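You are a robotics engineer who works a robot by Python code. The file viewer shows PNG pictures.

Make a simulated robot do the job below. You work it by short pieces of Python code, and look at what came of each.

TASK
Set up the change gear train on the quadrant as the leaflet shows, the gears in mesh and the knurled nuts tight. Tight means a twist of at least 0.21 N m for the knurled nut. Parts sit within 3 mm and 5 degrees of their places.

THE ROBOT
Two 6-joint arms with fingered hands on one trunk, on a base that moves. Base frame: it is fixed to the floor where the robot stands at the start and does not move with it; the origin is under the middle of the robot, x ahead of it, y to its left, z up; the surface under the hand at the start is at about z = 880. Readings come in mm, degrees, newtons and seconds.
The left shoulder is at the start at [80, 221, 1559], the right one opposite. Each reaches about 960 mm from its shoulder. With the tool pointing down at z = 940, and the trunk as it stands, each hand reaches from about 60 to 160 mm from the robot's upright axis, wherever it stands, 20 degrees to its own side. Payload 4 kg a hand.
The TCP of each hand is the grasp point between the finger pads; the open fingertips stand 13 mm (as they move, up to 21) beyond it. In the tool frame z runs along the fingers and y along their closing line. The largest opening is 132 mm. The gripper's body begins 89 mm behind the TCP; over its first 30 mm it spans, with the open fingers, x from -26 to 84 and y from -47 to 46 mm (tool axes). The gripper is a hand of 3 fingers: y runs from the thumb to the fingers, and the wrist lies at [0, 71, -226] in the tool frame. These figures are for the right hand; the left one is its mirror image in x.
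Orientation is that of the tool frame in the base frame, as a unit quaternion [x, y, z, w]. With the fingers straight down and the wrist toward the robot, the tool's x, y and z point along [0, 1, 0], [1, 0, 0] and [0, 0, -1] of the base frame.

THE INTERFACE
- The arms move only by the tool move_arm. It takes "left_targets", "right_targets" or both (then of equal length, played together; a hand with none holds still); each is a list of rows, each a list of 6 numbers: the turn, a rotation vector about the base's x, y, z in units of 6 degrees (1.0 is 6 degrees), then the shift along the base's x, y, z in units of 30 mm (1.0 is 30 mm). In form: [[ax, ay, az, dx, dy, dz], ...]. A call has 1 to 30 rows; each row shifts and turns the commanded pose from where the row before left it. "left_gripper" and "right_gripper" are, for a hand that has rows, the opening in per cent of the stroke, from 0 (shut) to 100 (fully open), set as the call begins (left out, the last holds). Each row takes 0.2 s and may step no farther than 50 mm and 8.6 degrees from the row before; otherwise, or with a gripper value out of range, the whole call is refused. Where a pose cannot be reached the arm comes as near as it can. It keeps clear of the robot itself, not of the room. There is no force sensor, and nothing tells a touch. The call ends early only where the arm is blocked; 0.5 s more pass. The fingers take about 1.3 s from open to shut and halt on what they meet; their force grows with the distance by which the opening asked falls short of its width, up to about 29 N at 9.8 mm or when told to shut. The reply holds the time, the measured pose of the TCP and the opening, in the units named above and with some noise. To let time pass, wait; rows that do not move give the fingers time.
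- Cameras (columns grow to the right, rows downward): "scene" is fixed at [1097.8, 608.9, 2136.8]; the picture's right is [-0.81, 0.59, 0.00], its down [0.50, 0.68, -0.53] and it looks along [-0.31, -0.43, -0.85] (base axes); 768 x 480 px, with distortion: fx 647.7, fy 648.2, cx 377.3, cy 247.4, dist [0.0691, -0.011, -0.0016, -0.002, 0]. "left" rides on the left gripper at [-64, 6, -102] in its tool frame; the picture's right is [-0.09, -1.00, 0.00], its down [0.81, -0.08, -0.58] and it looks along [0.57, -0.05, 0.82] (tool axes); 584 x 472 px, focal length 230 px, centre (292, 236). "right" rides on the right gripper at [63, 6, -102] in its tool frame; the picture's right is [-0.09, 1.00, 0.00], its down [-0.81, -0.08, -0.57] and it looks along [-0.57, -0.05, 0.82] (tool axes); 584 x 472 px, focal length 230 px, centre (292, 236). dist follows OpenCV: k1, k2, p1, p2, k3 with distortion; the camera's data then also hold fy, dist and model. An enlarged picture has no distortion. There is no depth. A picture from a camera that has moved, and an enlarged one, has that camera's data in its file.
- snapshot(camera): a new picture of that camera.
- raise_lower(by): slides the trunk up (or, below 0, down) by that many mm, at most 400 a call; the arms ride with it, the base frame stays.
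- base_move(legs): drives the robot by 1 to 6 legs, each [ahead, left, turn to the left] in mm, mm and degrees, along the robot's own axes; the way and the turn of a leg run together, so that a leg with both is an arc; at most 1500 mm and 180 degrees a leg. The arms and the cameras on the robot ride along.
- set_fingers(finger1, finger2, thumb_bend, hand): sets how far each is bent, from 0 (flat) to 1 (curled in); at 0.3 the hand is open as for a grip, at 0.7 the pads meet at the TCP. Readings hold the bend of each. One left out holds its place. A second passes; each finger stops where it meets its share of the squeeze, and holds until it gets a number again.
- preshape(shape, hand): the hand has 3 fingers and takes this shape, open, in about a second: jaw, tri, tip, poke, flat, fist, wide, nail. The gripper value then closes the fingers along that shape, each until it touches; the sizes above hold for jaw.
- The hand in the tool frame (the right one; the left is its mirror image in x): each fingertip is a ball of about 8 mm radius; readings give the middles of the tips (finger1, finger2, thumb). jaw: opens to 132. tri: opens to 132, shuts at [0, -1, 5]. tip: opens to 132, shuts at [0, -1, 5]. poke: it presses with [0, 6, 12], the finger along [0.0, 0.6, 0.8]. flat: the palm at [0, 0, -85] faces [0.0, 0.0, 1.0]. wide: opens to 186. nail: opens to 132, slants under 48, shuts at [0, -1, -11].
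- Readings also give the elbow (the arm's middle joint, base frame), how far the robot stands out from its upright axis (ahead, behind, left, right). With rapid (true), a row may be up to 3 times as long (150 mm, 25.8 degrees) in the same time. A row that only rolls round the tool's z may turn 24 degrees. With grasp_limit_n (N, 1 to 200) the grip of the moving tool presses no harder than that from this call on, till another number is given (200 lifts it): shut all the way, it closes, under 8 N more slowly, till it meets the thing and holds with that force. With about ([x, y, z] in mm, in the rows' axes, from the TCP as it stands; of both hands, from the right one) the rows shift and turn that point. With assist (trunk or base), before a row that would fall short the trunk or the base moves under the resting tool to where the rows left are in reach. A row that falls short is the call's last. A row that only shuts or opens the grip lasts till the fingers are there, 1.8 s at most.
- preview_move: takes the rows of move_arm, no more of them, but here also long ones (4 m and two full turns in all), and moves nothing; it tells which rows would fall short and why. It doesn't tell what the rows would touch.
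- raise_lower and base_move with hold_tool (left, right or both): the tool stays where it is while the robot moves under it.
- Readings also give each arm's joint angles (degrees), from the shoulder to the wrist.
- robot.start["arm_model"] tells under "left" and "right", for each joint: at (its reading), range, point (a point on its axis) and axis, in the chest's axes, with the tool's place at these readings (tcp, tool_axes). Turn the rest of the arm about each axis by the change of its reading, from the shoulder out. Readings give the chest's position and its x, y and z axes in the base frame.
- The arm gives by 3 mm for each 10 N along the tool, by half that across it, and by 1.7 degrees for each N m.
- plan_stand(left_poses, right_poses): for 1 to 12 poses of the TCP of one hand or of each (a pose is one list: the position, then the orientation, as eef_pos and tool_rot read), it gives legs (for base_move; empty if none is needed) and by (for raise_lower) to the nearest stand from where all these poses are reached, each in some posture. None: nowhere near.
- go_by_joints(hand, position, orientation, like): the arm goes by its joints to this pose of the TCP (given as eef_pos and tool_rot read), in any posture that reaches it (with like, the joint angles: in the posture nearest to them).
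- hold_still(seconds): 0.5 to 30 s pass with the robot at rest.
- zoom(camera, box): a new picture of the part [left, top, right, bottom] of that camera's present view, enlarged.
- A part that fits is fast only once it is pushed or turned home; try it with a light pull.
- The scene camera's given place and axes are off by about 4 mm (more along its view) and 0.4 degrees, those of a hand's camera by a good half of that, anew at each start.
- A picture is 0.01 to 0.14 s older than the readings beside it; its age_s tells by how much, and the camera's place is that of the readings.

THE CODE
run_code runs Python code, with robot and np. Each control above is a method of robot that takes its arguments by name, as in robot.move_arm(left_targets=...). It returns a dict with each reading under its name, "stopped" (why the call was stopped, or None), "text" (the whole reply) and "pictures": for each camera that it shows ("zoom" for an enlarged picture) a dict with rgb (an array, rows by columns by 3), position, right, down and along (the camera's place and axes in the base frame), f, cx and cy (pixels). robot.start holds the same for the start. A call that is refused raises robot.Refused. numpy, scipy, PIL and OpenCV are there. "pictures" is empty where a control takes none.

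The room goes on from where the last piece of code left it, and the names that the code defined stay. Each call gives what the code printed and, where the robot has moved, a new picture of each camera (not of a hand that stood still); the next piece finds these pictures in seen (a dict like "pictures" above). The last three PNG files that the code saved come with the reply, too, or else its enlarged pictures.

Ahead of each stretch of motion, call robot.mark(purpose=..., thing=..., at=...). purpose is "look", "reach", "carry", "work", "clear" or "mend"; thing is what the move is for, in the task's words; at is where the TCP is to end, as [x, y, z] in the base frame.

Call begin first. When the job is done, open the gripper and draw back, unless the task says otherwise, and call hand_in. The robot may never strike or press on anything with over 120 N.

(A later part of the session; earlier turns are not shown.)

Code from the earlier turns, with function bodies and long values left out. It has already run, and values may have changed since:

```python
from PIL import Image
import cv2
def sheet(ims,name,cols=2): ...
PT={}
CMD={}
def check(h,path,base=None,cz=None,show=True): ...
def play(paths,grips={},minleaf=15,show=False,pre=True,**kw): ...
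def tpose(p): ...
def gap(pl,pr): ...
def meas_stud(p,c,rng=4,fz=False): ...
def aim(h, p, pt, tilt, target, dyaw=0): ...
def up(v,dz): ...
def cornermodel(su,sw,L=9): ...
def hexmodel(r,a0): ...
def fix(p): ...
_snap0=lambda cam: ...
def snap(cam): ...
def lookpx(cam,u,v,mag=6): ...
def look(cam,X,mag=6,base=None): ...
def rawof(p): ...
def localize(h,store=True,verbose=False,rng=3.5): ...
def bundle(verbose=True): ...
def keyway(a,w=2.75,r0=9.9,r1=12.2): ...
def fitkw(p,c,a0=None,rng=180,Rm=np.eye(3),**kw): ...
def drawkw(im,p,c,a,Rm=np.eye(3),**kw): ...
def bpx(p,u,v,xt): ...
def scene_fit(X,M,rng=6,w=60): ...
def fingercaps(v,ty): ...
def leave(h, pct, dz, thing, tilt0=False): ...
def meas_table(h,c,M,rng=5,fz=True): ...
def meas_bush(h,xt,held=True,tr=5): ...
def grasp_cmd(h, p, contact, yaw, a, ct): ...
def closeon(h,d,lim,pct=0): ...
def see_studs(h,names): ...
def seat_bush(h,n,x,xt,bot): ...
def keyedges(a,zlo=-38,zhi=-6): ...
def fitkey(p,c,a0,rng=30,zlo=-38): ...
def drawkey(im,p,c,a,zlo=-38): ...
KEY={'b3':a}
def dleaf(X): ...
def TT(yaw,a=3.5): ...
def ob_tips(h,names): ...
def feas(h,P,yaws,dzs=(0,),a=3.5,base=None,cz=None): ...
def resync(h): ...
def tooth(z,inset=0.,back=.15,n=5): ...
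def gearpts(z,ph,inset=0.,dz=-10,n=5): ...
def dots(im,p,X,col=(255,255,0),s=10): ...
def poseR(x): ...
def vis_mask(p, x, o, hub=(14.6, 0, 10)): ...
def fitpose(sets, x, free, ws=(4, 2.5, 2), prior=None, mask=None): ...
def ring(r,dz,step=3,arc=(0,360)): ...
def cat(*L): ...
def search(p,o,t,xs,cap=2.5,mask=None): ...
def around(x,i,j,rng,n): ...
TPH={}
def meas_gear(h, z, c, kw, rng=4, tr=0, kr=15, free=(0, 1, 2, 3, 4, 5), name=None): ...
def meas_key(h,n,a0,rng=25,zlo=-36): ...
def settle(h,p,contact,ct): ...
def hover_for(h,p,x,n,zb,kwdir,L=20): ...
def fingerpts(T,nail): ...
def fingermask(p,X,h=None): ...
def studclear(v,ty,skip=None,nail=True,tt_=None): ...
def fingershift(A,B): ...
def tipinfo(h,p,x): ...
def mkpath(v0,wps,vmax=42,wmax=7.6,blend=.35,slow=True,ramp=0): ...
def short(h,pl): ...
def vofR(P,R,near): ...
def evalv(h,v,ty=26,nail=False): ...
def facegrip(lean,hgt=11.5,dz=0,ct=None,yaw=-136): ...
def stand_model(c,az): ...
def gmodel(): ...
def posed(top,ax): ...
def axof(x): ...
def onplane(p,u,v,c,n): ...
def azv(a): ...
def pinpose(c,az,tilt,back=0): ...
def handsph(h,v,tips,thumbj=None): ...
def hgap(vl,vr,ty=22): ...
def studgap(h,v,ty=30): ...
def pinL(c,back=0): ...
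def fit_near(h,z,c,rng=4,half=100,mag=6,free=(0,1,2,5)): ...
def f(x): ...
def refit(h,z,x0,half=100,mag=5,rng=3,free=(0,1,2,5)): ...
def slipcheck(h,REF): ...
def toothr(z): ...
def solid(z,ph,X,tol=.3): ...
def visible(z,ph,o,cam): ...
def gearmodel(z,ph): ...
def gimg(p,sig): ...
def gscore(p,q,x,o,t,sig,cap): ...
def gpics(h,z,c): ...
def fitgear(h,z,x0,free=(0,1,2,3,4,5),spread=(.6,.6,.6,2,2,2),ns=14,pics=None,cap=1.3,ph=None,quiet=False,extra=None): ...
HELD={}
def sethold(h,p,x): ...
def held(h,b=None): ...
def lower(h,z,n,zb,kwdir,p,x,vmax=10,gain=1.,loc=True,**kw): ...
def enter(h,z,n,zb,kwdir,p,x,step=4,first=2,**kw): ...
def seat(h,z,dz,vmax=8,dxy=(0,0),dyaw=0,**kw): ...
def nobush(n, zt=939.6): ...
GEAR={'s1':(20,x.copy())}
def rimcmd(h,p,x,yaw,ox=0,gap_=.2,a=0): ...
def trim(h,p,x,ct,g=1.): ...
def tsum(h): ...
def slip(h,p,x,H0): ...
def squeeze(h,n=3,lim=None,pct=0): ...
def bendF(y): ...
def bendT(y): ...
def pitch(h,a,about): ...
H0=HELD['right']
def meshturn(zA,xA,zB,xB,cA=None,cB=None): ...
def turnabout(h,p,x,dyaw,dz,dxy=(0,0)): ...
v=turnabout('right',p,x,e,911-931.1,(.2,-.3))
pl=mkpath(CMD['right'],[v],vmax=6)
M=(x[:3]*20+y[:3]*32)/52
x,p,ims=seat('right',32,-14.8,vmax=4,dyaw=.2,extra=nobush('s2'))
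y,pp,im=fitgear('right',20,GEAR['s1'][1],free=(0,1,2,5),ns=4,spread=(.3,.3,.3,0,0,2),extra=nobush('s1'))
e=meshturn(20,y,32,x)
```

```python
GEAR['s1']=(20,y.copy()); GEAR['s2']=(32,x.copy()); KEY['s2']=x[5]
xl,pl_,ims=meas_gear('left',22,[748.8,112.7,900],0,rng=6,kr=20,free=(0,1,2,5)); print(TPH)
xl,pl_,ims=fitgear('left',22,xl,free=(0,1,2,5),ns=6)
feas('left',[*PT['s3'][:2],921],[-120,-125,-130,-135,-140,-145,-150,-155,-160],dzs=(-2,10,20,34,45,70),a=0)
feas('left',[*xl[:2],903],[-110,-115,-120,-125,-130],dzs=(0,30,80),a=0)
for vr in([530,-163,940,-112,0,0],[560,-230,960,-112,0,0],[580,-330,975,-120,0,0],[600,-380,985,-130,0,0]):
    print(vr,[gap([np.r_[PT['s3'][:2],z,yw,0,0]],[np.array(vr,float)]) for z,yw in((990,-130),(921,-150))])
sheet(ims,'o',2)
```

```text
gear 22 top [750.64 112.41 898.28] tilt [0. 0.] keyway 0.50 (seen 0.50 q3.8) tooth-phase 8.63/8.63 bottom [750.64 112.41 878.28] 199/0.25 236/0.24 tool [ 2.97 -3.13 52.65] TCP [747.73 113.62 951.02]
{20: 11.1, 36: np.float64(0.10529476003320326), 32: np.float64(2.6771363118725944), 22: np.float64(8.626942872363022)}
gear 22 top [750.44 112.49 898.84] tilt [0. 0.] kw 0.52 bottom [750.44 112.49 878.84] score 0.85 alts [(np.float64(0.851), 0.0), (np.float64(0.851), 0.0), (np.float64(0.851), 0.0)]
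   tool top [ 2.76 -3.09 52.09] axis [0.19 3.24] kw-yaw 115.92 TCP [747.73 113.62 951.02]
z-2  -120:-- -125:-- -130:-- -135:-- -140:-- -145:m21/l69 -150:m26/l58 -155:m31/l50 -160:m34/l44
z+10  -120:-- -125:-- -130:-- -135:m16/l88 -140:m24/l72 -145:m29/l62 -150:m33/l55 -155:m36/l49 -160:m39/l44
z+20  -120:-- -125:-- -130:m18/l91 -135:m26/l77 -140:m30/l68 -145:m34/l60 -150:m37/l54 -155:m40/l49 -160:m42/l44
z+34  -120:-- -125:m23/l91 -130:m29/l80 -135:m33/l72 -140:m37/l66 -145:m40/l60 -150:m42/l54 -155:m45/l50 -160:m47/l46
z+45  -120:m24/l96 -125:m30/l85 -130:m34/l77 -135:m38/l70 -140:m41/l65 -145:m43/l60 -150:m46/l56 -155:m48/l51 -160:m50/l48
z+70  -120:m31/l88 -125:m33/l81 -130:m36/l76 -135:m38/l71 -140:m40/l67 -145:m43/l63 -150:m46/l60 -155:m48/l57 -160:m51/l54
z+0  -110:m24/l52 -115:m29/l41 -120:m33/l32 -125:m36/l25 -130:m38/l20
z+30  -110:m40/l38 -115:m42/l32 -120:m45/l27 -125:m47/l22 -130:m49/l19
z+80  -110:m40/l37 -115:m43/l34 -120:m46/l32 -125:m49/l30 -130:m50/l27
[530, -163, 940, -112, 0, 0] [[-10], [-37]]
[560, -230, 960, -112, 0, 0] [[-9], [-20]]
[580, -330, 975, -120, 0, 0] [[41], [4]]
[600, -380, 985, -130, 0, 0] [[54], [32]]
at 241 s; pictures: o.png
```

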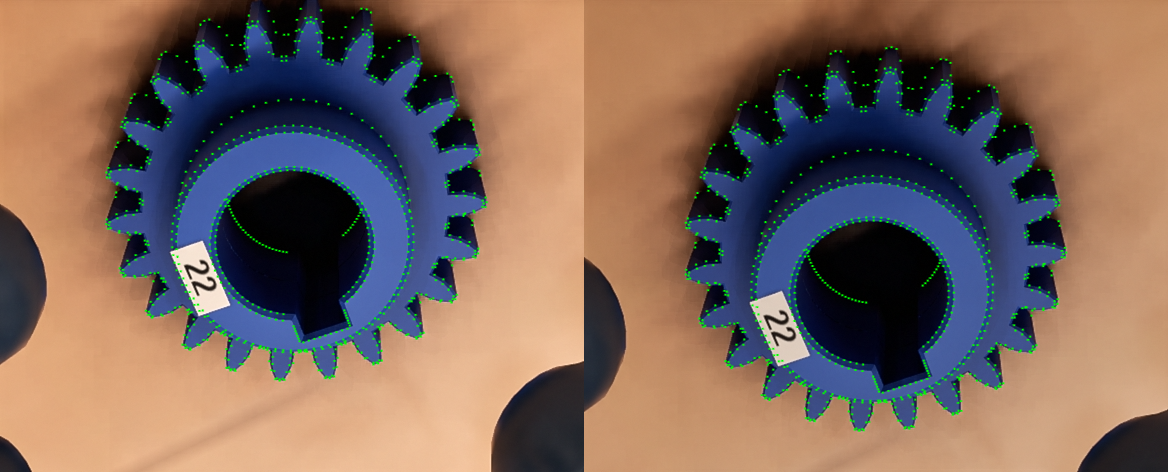

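```python
vp=np.array([615,-410,990,-128,0,0.])
pr_=np.r_[[CMD['right']]*2,mkpath(CMD['right'],[up(CMD['right'],66),vp],vmax=40,blend=.3)]; short('right',pr_)
vl=grasp_cmd('left',pl_,xl[:3],-122,0,[-.4,.6,5.0]); print(vl)
pl=mkpath(CMD['left'],[vl],vmax=10); short('left',pl)
robot.mark(purpose='reach',thing='22-tooth gear',at=[float(a) for a in vl[:3]])
r=play({'right':pr_,'left':pl},{'right':42,'left':28})
xl,pl_,ims=fitgear('left',22,xl,free=(0,1,2,5),ns=10,spread=(1.5,1.5,1.5,0,0,1)); tipinfo('left',pl_,xl); sheet(ims+[look('scene',[738,-290,915],6)],'o',2)
```

```text
10 rows; min margin 3 min leaf 198 gap 225
[ 752.17  111.86  902.82 -122.      0.     -0.  ]
6 rows; min margin 33 min leaf 31 gap 215
right t 243.5 cmd [ 615. -410.  990. -128.    0.    0.] err [-0.7  -0.8  -1.    0.08  0.18  0.18] open 55.7 cz 1585.8 tips [[12.1, 36.2, 5.4], [-12.0, 35.7, 5.5], [0.0, -36.7, 4.0]]
left t 243.5 cmd [ 752.17  111.86  902.82 -122.      0.     -0.  ] err [-1.97 -0.16  0.78  0.06  0.08 -0.14] open 37.1 cz 1585.8 tips [[-11.9, 26.0, 4.9], [11.6, 26.1, 5.3], [-0.5, -28.8, 4.4]]
gear 22 top [750.78 112.45 900.74] tilt [0. 0.] kw 0.62 bottom [750.78 112.45 880.74] score 0.82 alts [(np.float64(0.817), 0.0), (np.float64(0.817), 0.0), (np.float64(0.817), 0.0)]
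   tool top [-1.92 -0.23  4.22] axis [ 0.14 -0.  ] kw-yaw 122.56 TCP [752.28 111.25 904.96]
tips below top [0.7 1.  0.2] radius [28.1 29.6 28.6]
at 244 s; pictures: scene, right, left, o.png
```

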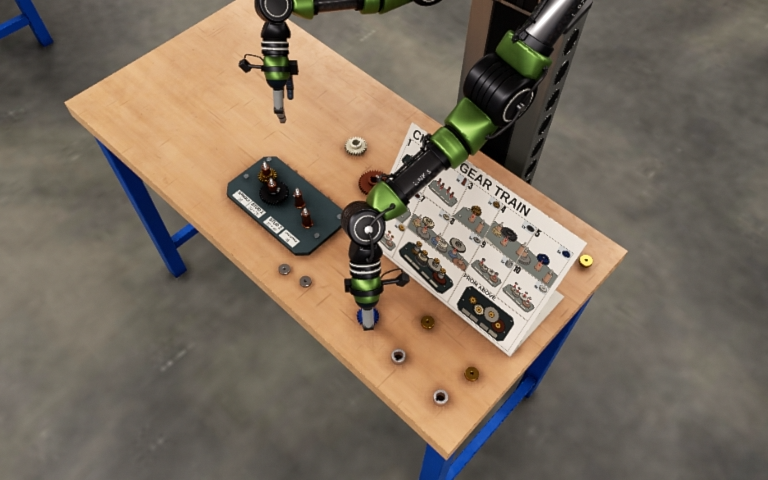

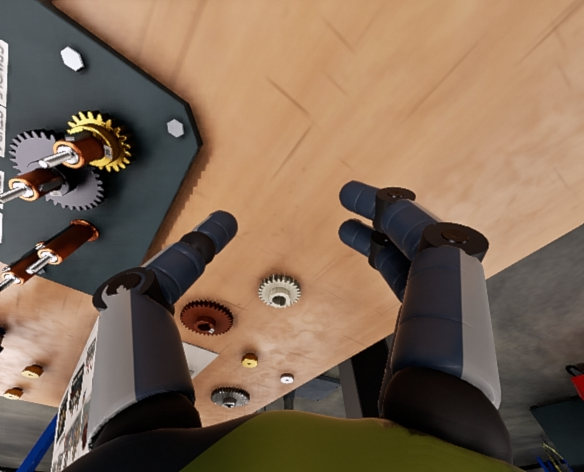

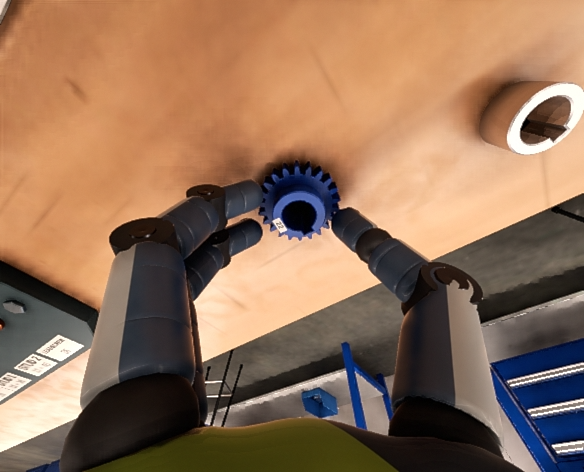

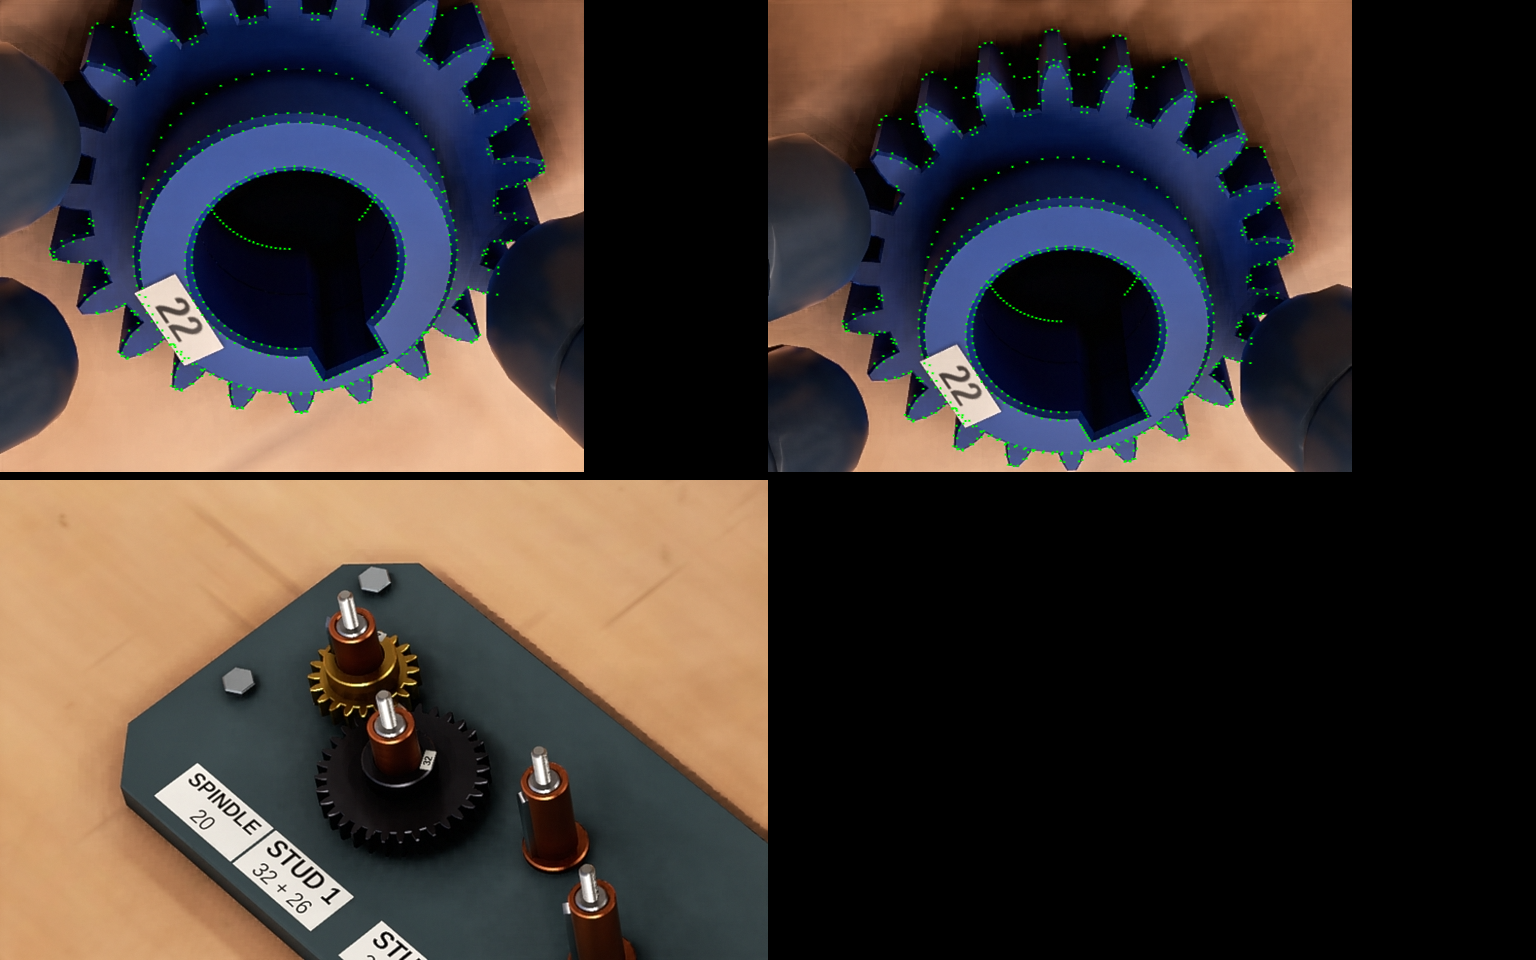

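```python
def trimtop(h,p,x,ct,g=1.):
    P,R=tpose(p); d=x[:3]-(P+R@np.array(ct,float)); print('trim',d); return play({h:np.array([CMD[h]+np.r_[d*[g,g,1],0,0,0]])},pre=False)
r=trimtop('left',pl_,xl,[-.4,-.1,2.2],.8)
xl,pl_,ims=fitgear('left',22,xl,free=(0,1,2,5),ns=5,spread=(.7,.7,.7,0,0,.5)); tipinfo('left',pl_,xl)
```

```text
trim [-1.21  0.91 -2.02]
left t 244.1 cmd [ 751.2   112.59  900.8  -122.      0.      0.  ] err [-1.8  -0.29  2.3   0.06  0.05 -0.25] open 37.1 cz 1585.8 tips [[-11.9, 26.0, 4.9], [11.6, 26.1, 5.3], [-0.5, -28.8, 4.4]]
gear 22 top [749.96 113.22 899.58] tilt [0. 0.] kw 0.62 bottom [749.96 113.22 879.58] score 0.81 alts [(np.float64(0.815), 0.0), (np.float64(0.815), 0.0), (np.float64(0.815), 0.0)]
   tool top [-1.22 -0.55  2.48] axis [0.15 0.07] kw-yaw 122.58 TCP [750.71 112.11 902.06]
tips below top [2.4 2.8 2. ] radius [28.6 29.6 28.3]
at 244 s; pictures: scene, 1239_zoom.png, 1240_zoom.png
```

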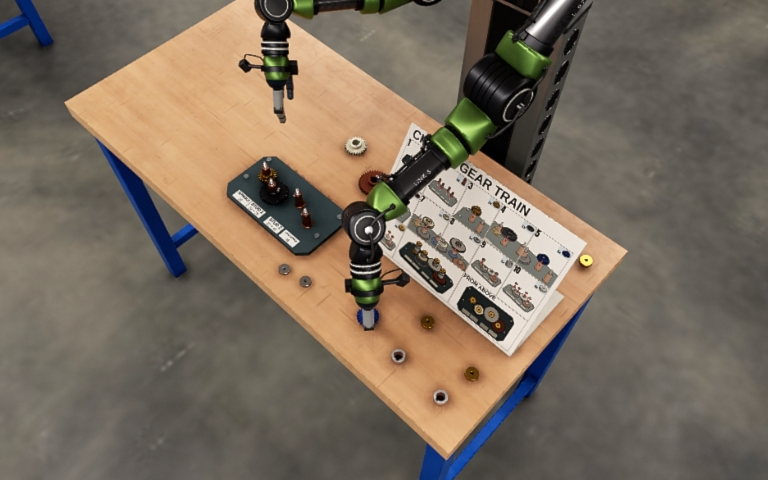

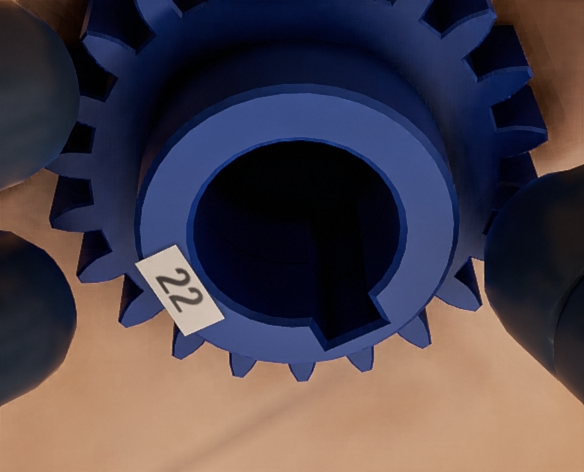

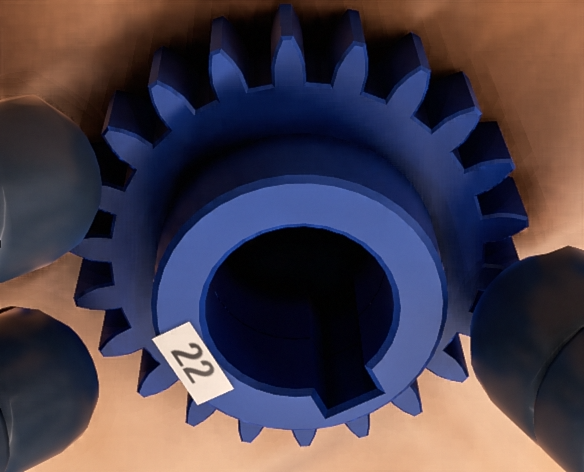

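```python
def closeon(h,z,x,press=.6,pct=0,**kw):
    v=up(CMD[h],-press); r=play({h:np.array([v,v,v,v,v])},{h:pct},pre=False,**kw); print('sum',tsum(h))
    x,p,ims=fitgear(h,z,x,ns=8); tipinfo(h,p,x); sethold(h,p,x); return x,p,ims
def liftoff(h,z,ds=(1,2,2.8,3.6,4.6,6,8,11)):
    H=HELD[h]; r=play({h:np.array([up(CMD[h],d) for d in ds])},pre=False)
    x,p,ims=fitgear(h,z,held(h),ns=12,spread=(1,1,2,2,2,1)); tipinfo(h,p,x); slip(h,p,x,H); return x,p,ims
xl,pl_,ims=closeon('left',22,xl); sheet(ims,'o',2)
```

```text
left t 245.7 cmd [ 751.2   112.59  900.2  -122.      0.      0.  ] err [-1.   -0.59  2.8   0.06  0.08 -0.14] open 28.7 cz 1586.2 tips [[-12.1, 23.1, 5.2], [12.3, 19.5, 6.4], [-0.3, -23.0, 4.5]]
sum 44.3
gear 22 top [748.81 112.73 901.49] tilt [ 0.68 -0.89] kw 0.97 bottom [749.12 112.97 881.5 ] score 0.81 alts [(np.float64(0.812), 0.0), (np.float64(0.812), 0.0), (np.float64(0.812), 0.0)]
   tool top [-1.46 -0.01  2.5 ] axis [-0.22  1.01] kw-yaw 122.94 TCP [750.04 111.95 904.  ]
tips below top [2.3 3.6 2.4] radius [25.5 23.9 23. ]
at 246 s; pictures: scene, left, o.png
```

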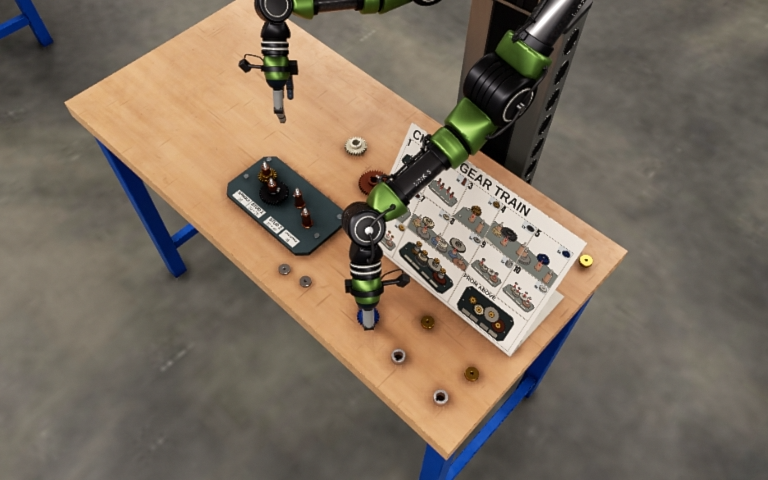

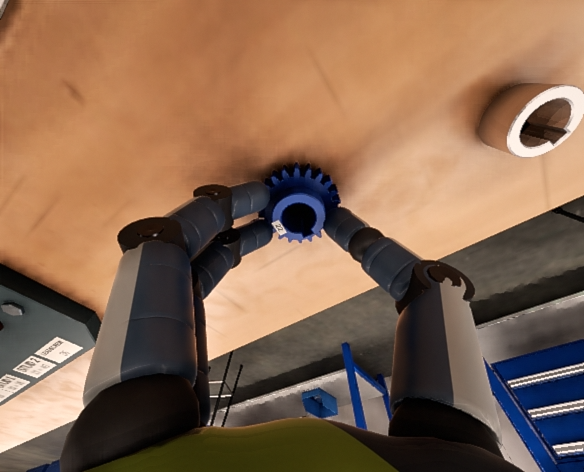

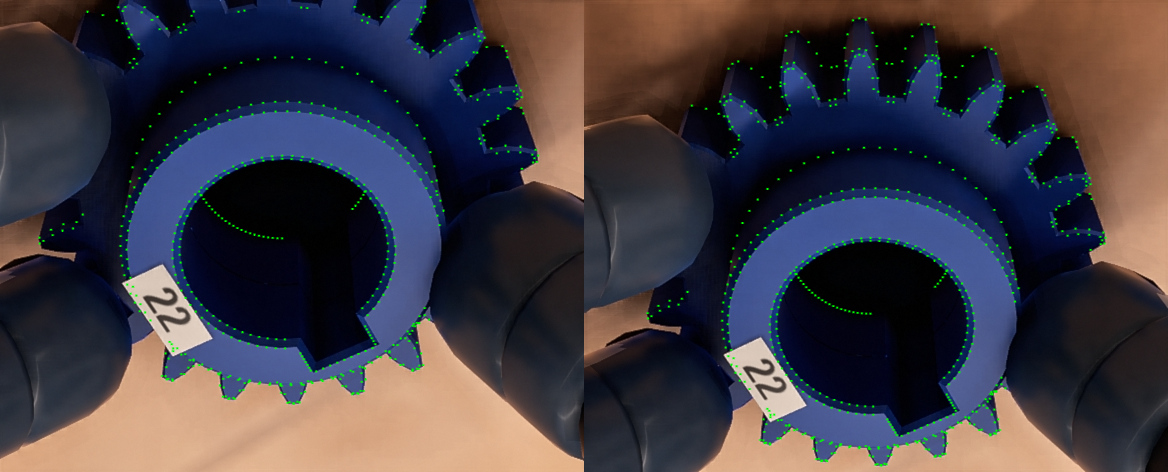

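```python
robot.mark(purpose='carry',thing='22-tooth gear',at=[711.,-212.,987.])
H0=HELD['left']; xl,pl_,ims=liftoff('left',22,(1.5,3,4,5,6.5,9,13)); sheet(ims,'o',2)
```

```text
left t 247.6 cmd [ 751.2   112.59  913.2  -122.      0.      0.  ] err [-1.9  -0.29  1.    0.06  0.08 -0.14] open 28.6 cz 1586.2 tips [[-12.1, 23.1, 5.2], [12.3, 19.5, 6.4], [-0.3, -23.0, 4.5]]
gear 22 top [747.89 111.46 911.94] tilt [ 0.59 -1.96] kw 1.04 bottom [748.58 111.66 891.95] score 0.85 alts [(np.float64(0.846), 0.0), (np.float64(0.846), 0.0), (np.float64(0.846), 0.0)]
   tool top [-1.6   0.39  2.63] axis [-1.2   1.45] kw-yaw 123.00 TCP [749.45 110.94 914.58]
tips below top [1.8 3.6 2.5] radius [25.1 23.7 23.4]
slip [-0.14  0.4   0.13] [ 0.44  0.98 -0.06] sum 44.3 28.6
at 248 s; pictures: scene, left, o.png
```

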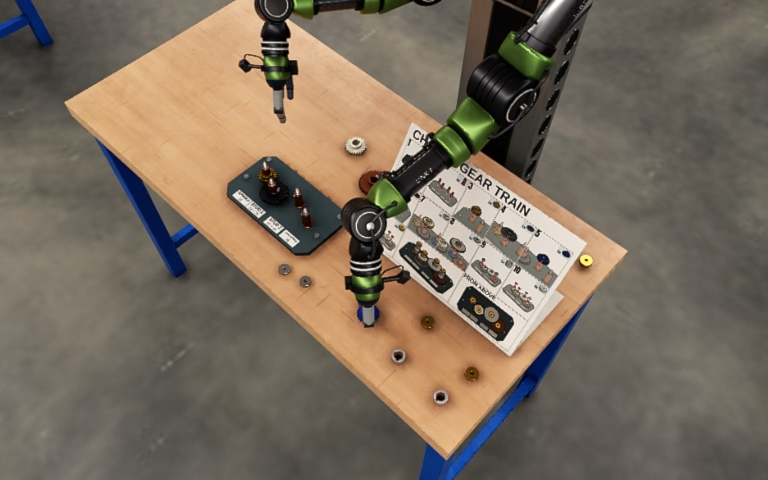

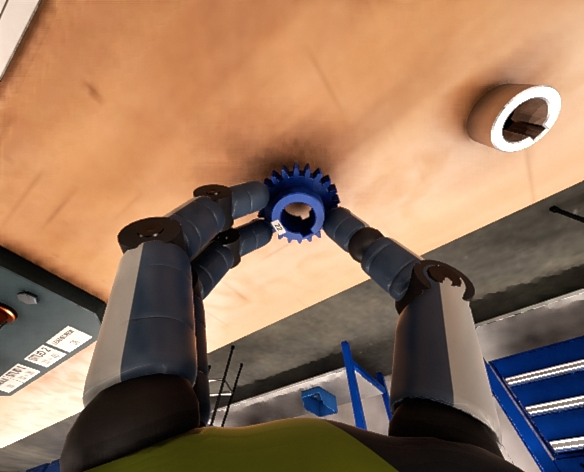

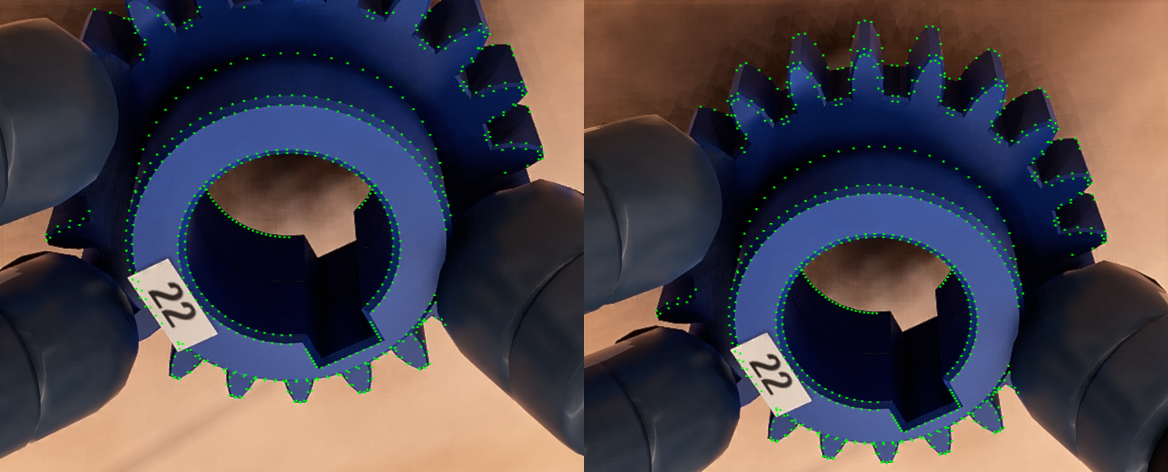

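```python
sethold('left',pl_,xl); H0=HELD['left']
vh=hover_for('left',pl_,xl,'s3',965,KEY['s3']); print(vh)
v1=np.r_[745,-30,950,-126,vh[4:]]
pl=mkpath(CMD['left'],[v1],vmax=28,ramp=2); short('left',pl)
r=play({'left':pl})
xl,pl_,ims=fitgear('left',22,held('left'),ns=8); slip('left',pl_,xl,H0); sheet(ims,'o',2)
```

```text
[ 714.2  -210.61  986.21 -129.54   -0.33    2.02]
8 rows; min margin 39 min leaf 27 gap 229
left t 249.8 cmd [ 745.    -30.    950.   -126.     -0.33    2.02] err [-0.6   0.7   3.   -0.25 -0.01 -0.1 ] open 28.7 cz 1586.2 tips [[-12.1, 23.1, 5.2], [11.4, 20.4, 6.5], [-0.3, -23.0, 4.5]]
gear 22 top [743.52 -28.36 949.22] tilt [ 0.03 -0.18] kw -3.10 bottom [743.59 -28.35 929.22] score 0.84 alts [(np.float64(0.835), 0.1), (np.float64(0.835), 0.1), (np.float64(0.835), 0.0)]
   tool top [-1.55  0.45  2.69] axis [-1.33  1.52] kw-yaw 123.04 TCP [745.12 -28.9  951.87]
slip [0.04 0.06 0.06] [ 0.07  0.12 -0.03] sum 44.8 28.7
at 250 s; pictures: scene, left, o.png
```

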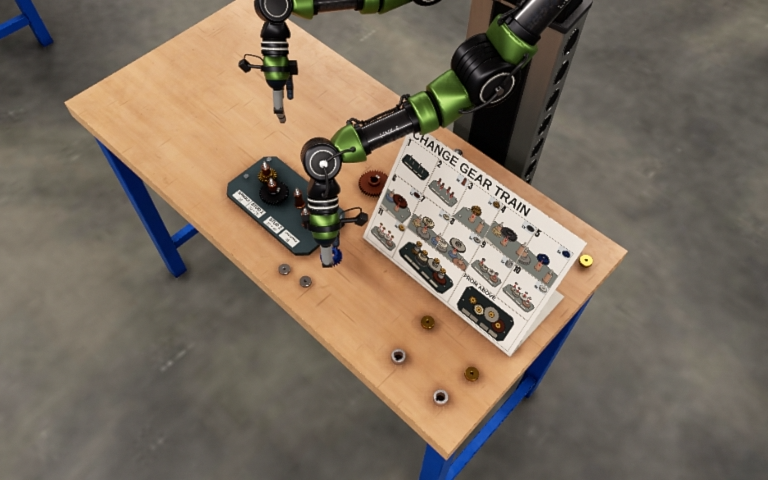

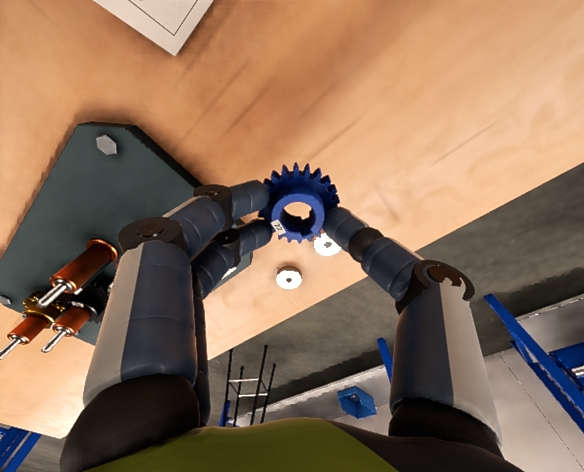

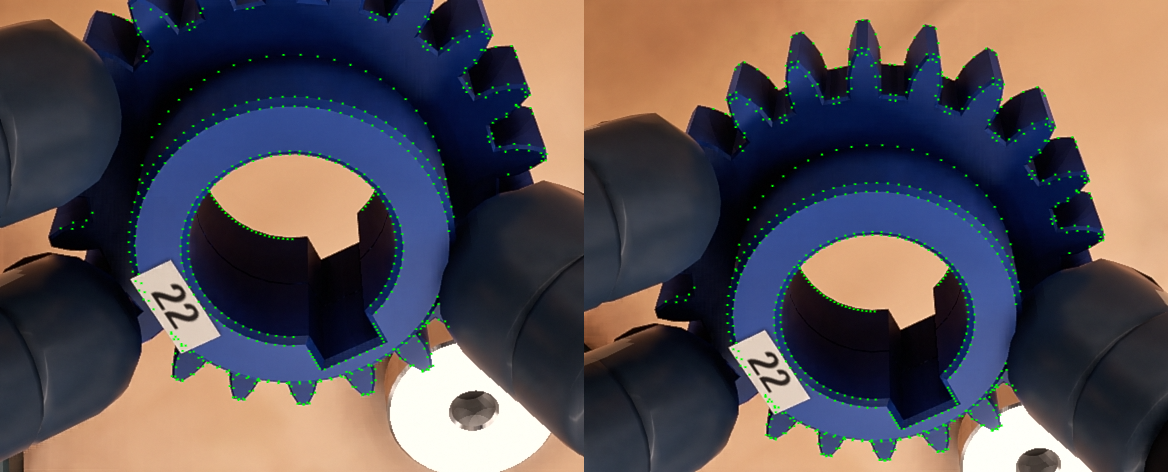

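```python
sethold('left',pl_,xl)
vh=hover_for('left',pl_,xl,'s3',964,KEY['s3']); print(vh)
pl=mkpath(CMD['left'],[np.r_[735,-88,vh[2]+6,-127,vh[4:]],vh],vmax=28,ramp=2); short('left',pl)
r=play({'left':pl}); localize('left')
xl,pl_,ims=fitgear('left',22,held('left'),ns=6); slip('left',pl_,xl,H0); print('offset',xl[:3]+poseR(xl)@[0,0,-20]-PT['s3']); sheet(ims,'o',2)
```

```text
[ 712.34 -213.29  984.77 -129.4    -0.22    2.22]
10 rows; min margin 36 min leaf 37 gap 69
left t 252.3 cmd [ 712.34 -213.29  984.77 -129.4    -0.22    2.22] err [-0.24 -0.91  2.13 -0.37  0.05 -0.33] open 28.7 cz 1587.0 tips [[-12.1, 23.1, 5.2], [11.4, 20.4, 6.5], [-0.3, -23.0, 4.5]]
localize left n 9 dv [ 0.61 -0.86 -1.1   0.01  0.03 -0.08] px {'l0a': 0.5, 'l1a': 0.3, 'l1b': 0.2, 'l2c': 0.3, 'l2d': 0.2, 'l4c': 0.5, 'l4d': 0.2, 'l4a': 0.1, 'l4b': 0.4}
gear 22 top [ 711.23 -213.66  983.52] tilt [ 0.28 -0.04] kw -6.48 bottom [ 711.24 -213.56  963.52] score 0.81 alts [(np.float64(0.805), 0.0), (np.float64(0.805), 0.0), (np.float64(0.805), 0.0)]
   tool top [-1.55  0.5   2.64] axis [-1.23  1.55] kw-yaw 123.10 TCP [ 712.83 -214.25  986.11]
slip [0.05 0.11 0.01] [ 0.1   0.03 -0.1 ] sum 44.8 28.7
offset [ 0.35 -2.    6.34]
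at 252 s; pictures: scene, left, o.png
```

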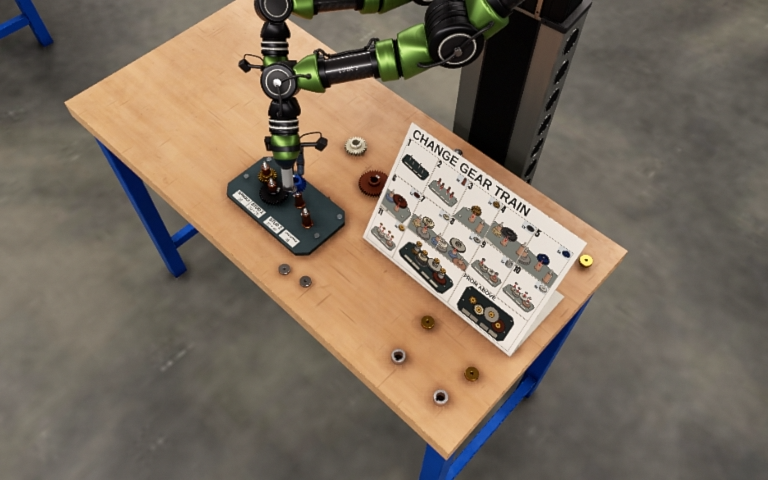

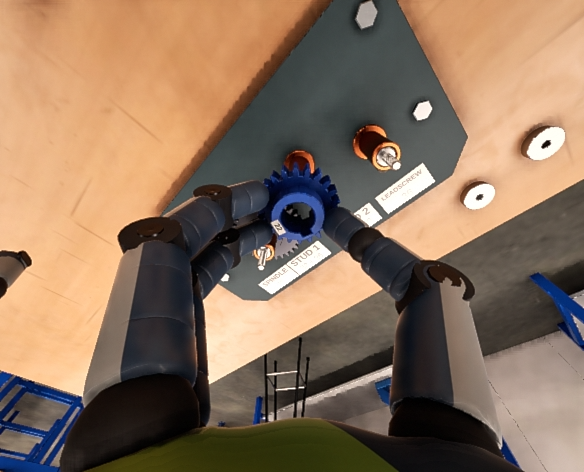

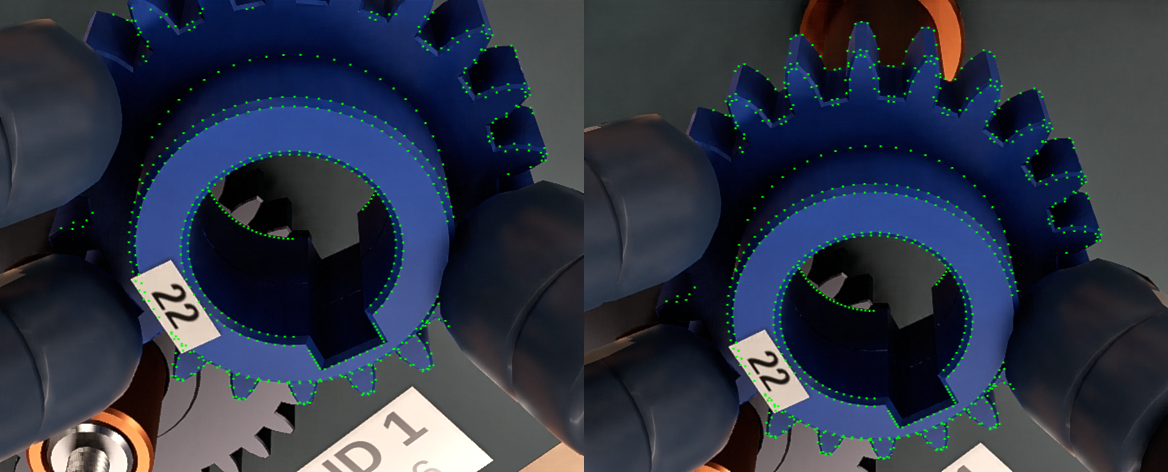

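```python
sethold('left',pl_,xl)
xl,pl_,ims=lower('left',22,'s3',941.5,KEY['s3'],pl_,xl,vmax=8,gain=.8,extra=nobush('s3')); sheet(ims,'o',2)
```

```text
left t 253.5 cmd [ 712.07 -211.61  962.75 -129.43   -0.5     2.26] err [ 0.63 -2.59  0.25 -0.34  0.33 -0.37] open 28.7 cz 1587.0 tips [[-12.1, 23.1, 5.2], [11.4, 20.4, 6.5], [-0.3, -23.0, 4.5]]
localize left n 9 dv [ 1.2   0.4  -1.45 -0.03  0.02  0.01] px {'l0a': 0.4, 'l1a': 0.1, 'l1b': 0.3, 'l2c': 0.2, 'l2d': 0.1, 'l4c': 0.5, 'l4d': 0.2, 'l4a': 0.1, 'l4b': 0.1}
gear 22 top [ 711.05 -213.37  960.87] tilt [ 0.3  -0.06] kw -6.49 bottom [ 711.07 -213.26  940.87] score 0.81 alts [(np.float64(0.806), 0.0), (np.float64(0.806), 0.0), (np.float64(0.805), 0.0)]
   tool top [-1.54  0.52  2.66] axis [-1.23  1.69] kw-yaw 123.13 TCP [ 712.65 -213.94  963.48]
offset bottom [ 0.18 -1.7 ] top [ 0.16 -1.81] z 940.9
at 253 s; pictures: scene, left, o.png
```

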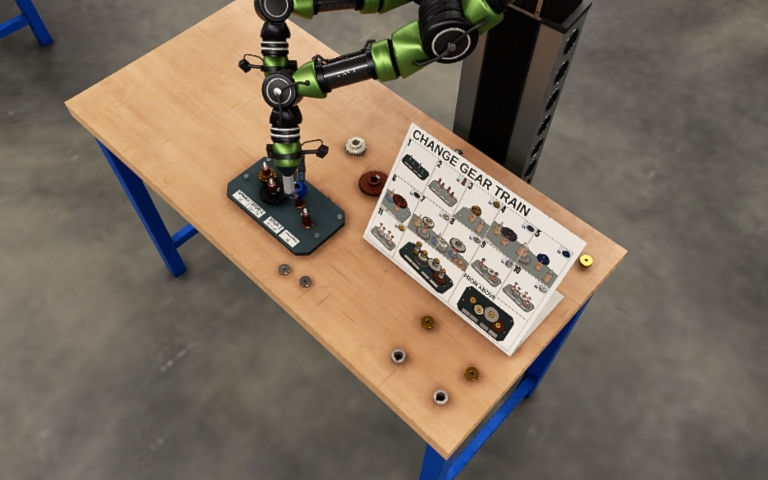

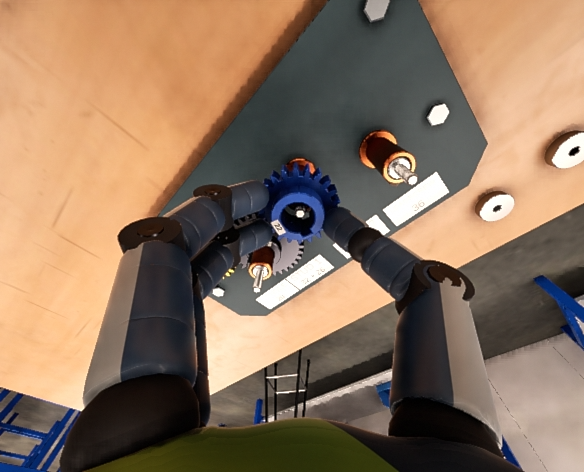

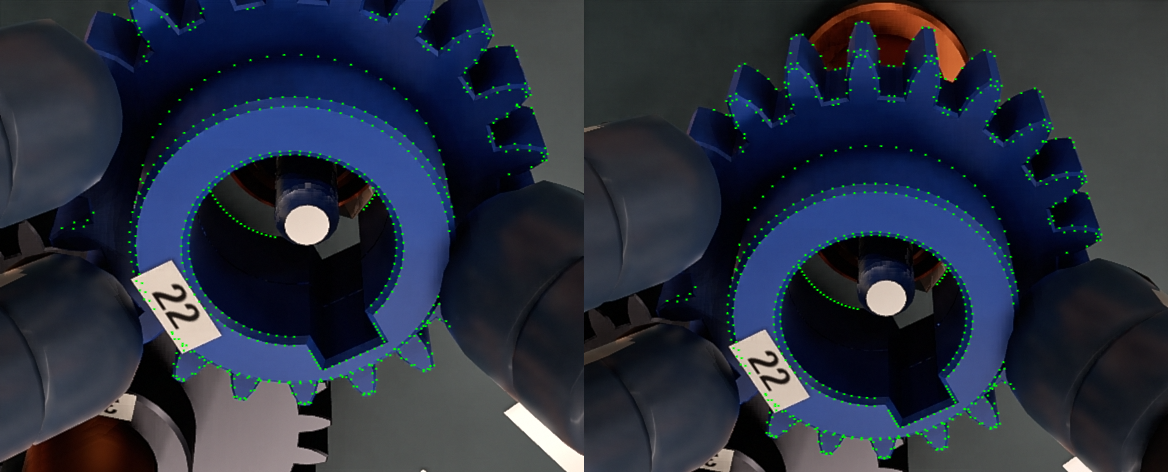

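```python
sethold('left',pl_,xl)
xl,pl_,ims=lower('left',22,'s3',940.5,KEY['s3'],pl_,xl,vmax=8,gain=1.0,extra=nobush('s3'))
def keydots(p,n,a,im=None):
    u=azv(a); v=azv(a+90); c=np.r_[PT[n][:2],937.5]
    X=np.r_[[c+u*r for r in np.linspace(9,11.7,6)],[c+u*11.7+v*s*2.5-[0,0,2.5] for s in(-1,1)]]
    return dots((p['rgb'].copy() if im is None else im),p,X,(255,0,255),16)
Image.fromarray(cv2.resize(np.clip(keydots(pl_,'s3',KEY['s3']).astype(float)**.75*4.5,0,255).astype(np.uint8),None,fx=2,fy=2)).save('o.png')
```

```text
left t 254.0 cmd [ 711.92 -209.78  962.39 -129.44   -0.8     2.32] err [ 0.38 -1.82  1.21 -0.18  0.27 -0.06] open 28.7 cz 1587.0 tips [[-12.1, 23.1, 5.2], [11.4, 20.4, 6.5], [-0.3, -23.0, 4.5]]
localize left n 10 dv [ 1.84 -0.28 -0.32  0.    0.02 -0.02] px {'l0a': 0.3, 'l1a': 0.2, 'l1b': 0.3, 'l2a': 0.3, 'l2b': 0.2, 'l2c': 0.2, 'l4c': 0.4, 'l4d': 0.2, 'l4a': 0.0, 'l4b': 0.2}
gear 22 top [ 711.14 -211.08  960.52] tilt [-0.14  0.18] kw -6.49 bottom [ 711.08 -211.13  940.52] score 0.82 alts [(np.float64(0.815), 0.0), (np.float64(0.815), 0.0), (np.float64(0.815), 0.0)]
   tool top [-1.53  0.51  2.69] axis [-1.38  1.69] kw-yaw 123.18 TCP [ 712.75 -211.63  963.15]
offset bottom [0.19 0.43] top [0.25 0.48] z 940.5
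at 254 s; pictures: scene, o.png
```

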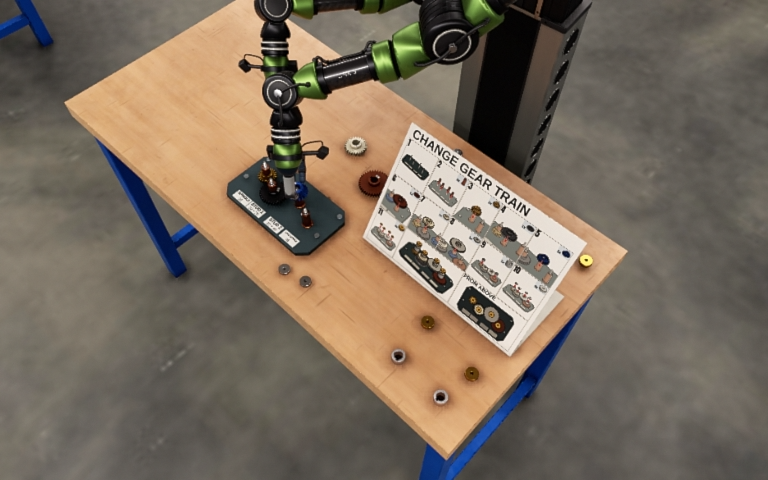

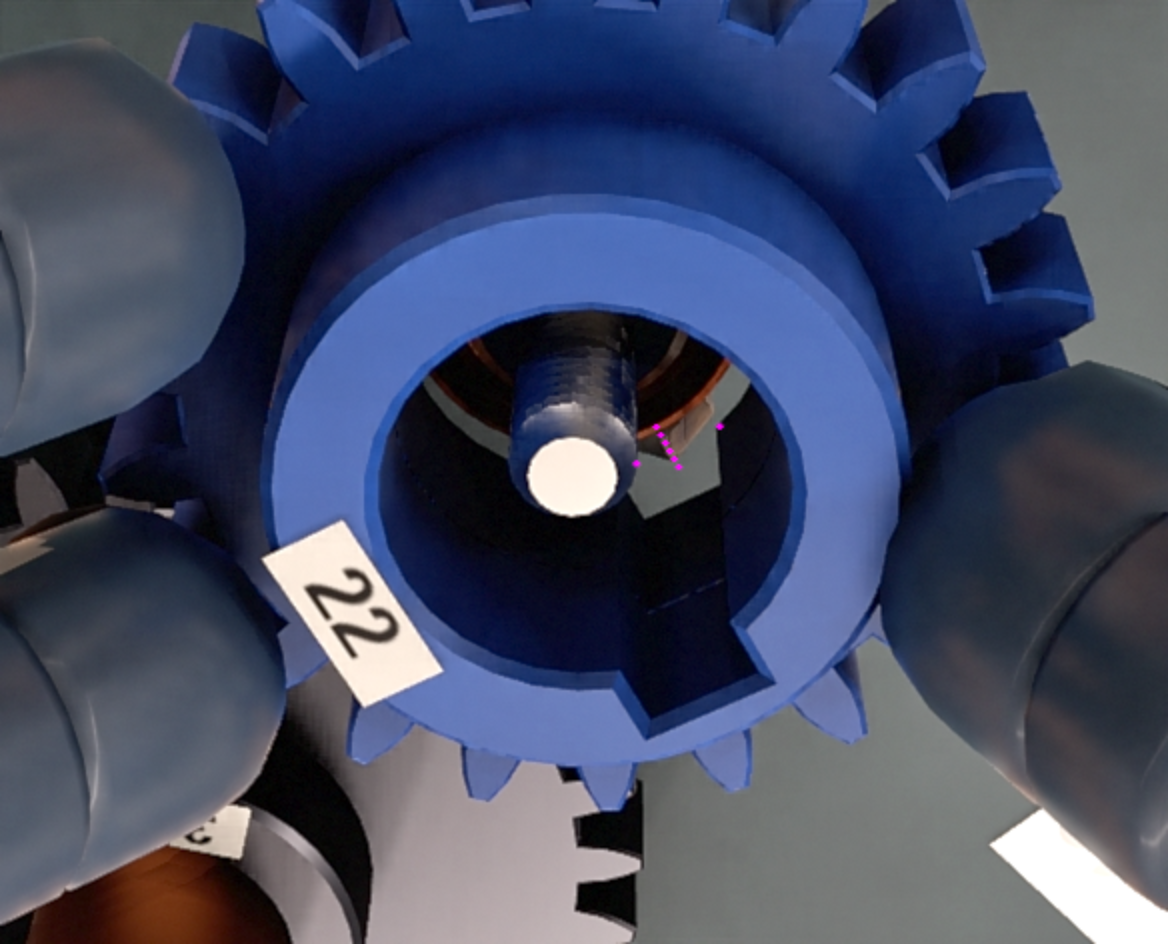

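```python
sethold('left',pl_,xl)
xl,pl_,ims=seat('left',22,-10,vmax=3.5,dxy=(-.1,-.2),extra=nobush('s3')); slip('left',pl_,xl,H0); print(xl[:2]-PT['s3'][:2])
v=turnabout('left',pl_,xl,-20,898.0-(xl[2]-20)); w=turnabout('left',pl_,xl,-13,-12)
pl=mkpath(CMD['left'],[w,v],vmax=7,wmax=5); check('left',pl); print([studclear(u,23,skip='s3',nail=False) for u in pl[::2]]); print(gap(pl,[CMD['right']])); sheet(ims,'o',2)
```

```text
left t 255.2 cmd [ 711.82 -209.98  952.39 -129.44   -0.8     2.32] err [ 0.58 -1.62  0.71 -0.18  0.27 -0.06] open 28.6 cz 1587.0 tips [[-11.4, 23.7, 6.3], [11.4, 20.4, 6.5], [-0.7, -22.5, 2.9]]
localize left n 10 dv [ 1.34 -0.01 -1.47  0.    0.01  0.03] px {'l0a': 0.3, 'l1a': 0.2, 'l1b': 0.4, 'l2a': 0.4, 'l2b': 0.3, 'l2c': 0.2, 'l4c': 0.5, 'l4d': 0.2, 'l4a': 0.1, 'l4b': 0.1}
gear 22 top [ 711.01 -210.9   950.67] tilt [-0.26 -0.39] kw -6.45 bottom [ 711.14 -210.99  930.67] score 0.82 alts [(np.float64(0.824), 0.0), (np.float64(0.824), 0.0), (np.float64(0.824), 0.0)]
   tool top [-1.63  1.02  2.6 ] axis [-1.86  2.05] kw-yaw 123.20 TCP [ 713.02 -211.13  953.2 ]
slip [-0.03  0.63 -0.03] [ 0.59  0.67 -0.18] sum 44.5 28.6
[0.12 0.66]
[ 712. -210.  950. -132.   -1.    2.] ([-47.0, 43.0, 25.0, -41.0, -68.0, -85.0], 'margin 23 leaf 88')
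[ 712. -210.  946. -136.   -1.    2.] ([-47.0, 42.0, 27.0, -41.0, -66.0, -88.0], 'margin 25 leaf 81')
[ 712. -210.  941. -141.   -0.    2.] ([-47.0, 40.0, 29.0, -41.0, -63.0, -92.0], 'margin 27 leaf 76')
[ 712. -210.  935. -144.   -0.    2.] ([-47.0, 40.0, 28.0, -42.0, -60.0, -94.0], 'margin 26 leaf 73')
[ 712. -211.  928. -147.   -0.    2.] ([-47.0, 41.0, 25.0, -42.0, -57.0, -94.0], 'margin 23 leaf 73')
[ 712. -211.  922. -149.    0.    2.] ([-47.0, 42.0, 22.0, -43.0, -54.0, -94.0], 'margin 20 leaf 74')
[ 712. -211.  920. -149.    0.    2.] ([-47.0, 43.0, 20.0, -44.0, -53.0, -94.0], 'margin 18 leaf 75')
[{'s1': 62.2, 's2': 31.3, 's4': 14.1}, {'s1': 64.5, 's2': 34.5, 's4': 15.3}, {'s1': 66.3, 's2': 36.9, 's4': 15.6}, {'s1': 67.9, 's2': 38.2, 's4': 17.8}]
[59, 58, 59, 59, 58, 58, 58]
at 255 s; pictures: scene, left, o.png
```

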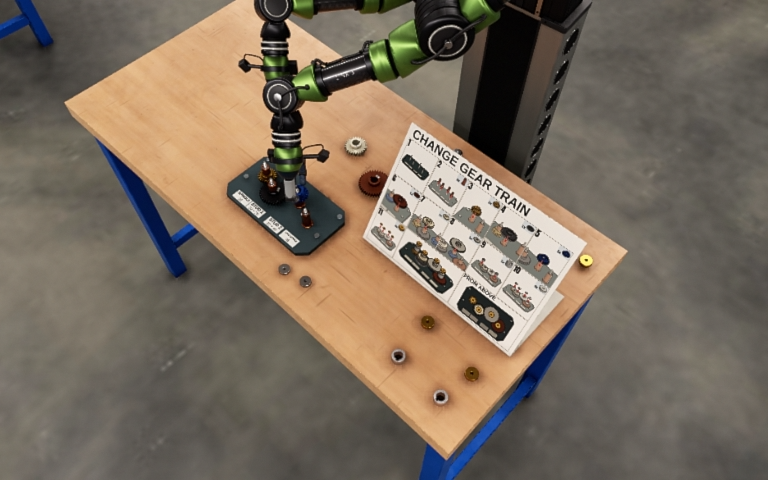

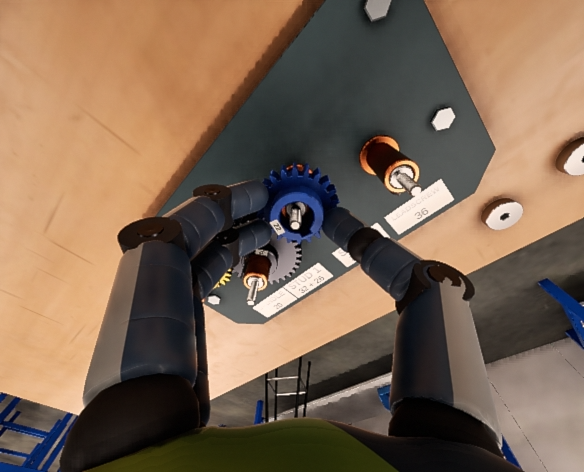

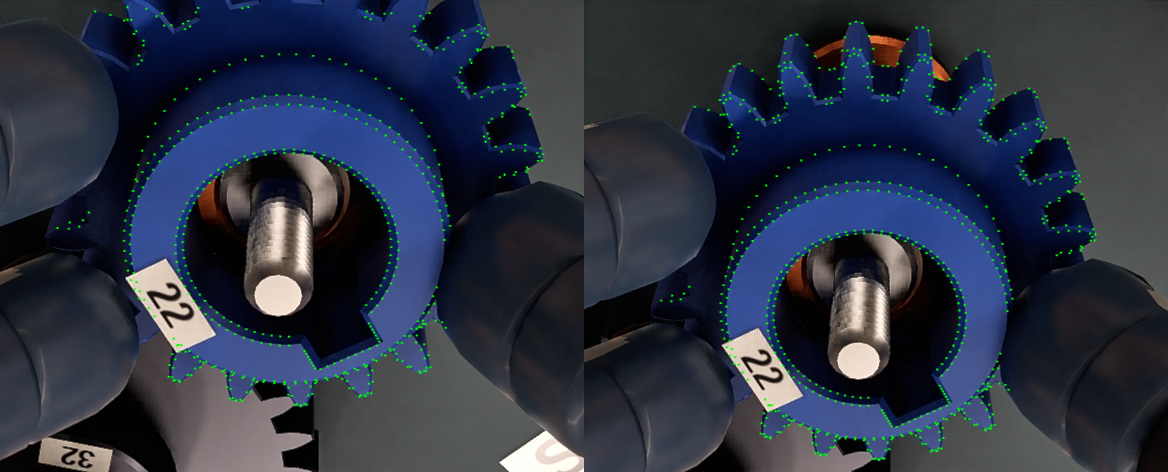

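```python
sethold('left',pl_,xl)
v=turnabout('left',pl_,xl,-23,898.0-(xl[2]-20),(-.1,-.7)); w=turnabout('left',pl_,xl,-15,-12,(-.1,-.7))
robot.mark(purpose='carry',thing='22-tooth gear',at=[float(a) for a in v[:3]])
r=play({'left':mkpath(CMD['left'],[w,v],vmax=7,wmax=5)}); localize('left')
xl,pl_,ims=fitgear('left',22,held('left'),ns=8,extra=nobush('s3')); slip('left',pl_,xl,H0); print(xl[:2]-PT['s3'][:2]); sheet(ims,'o',2)
```

```text
left t 257.0 cmd [ 711.47 -211.45  919.71 -152.44    0.17    2.45] err [-0.37 -0.35  0.89 -0.08  0.12 -0.21] open 28.6 cz 1587.0 tips [[-11.4, 23.7, 6.3], [11.4, 20.4, 6.5], [-0.7, -22.5, 2.9]]
localize left n 7 dv [-0.09 -1.35 -0.4   0.02 -0.01 -0.01] px {'l1a': 0.2, 'l2c': 0.2, 'l2d': 0.3, 'l4c': 0.3, 'l4d': 0.6, 'l4a': 0.1, 'l4b': 0.1}
gear 22 top [ 710.69 -211.09  918.73] tilt [-0.07 -0.12] kw -29.14 bottom [ 710.74 -211.12  898.73] score 0.77 alts [(np.float64(0.774), 0.0), (np.float64(0.774), 0.0), (np.float64(0.774), 0.0)]
   tool top [-1.54  1.01  2.54] axis [-1.34  2.03] kw-yaw 123.23 TCP [ 712.4 -212.   921.2]
slip [ 0.06  0.62 -0.09] [ 0.57  0.15 -0.23] sum 44.5 28.6
[-0.2   0.47]
at 257 s; pictures: scene, left, o.png
```

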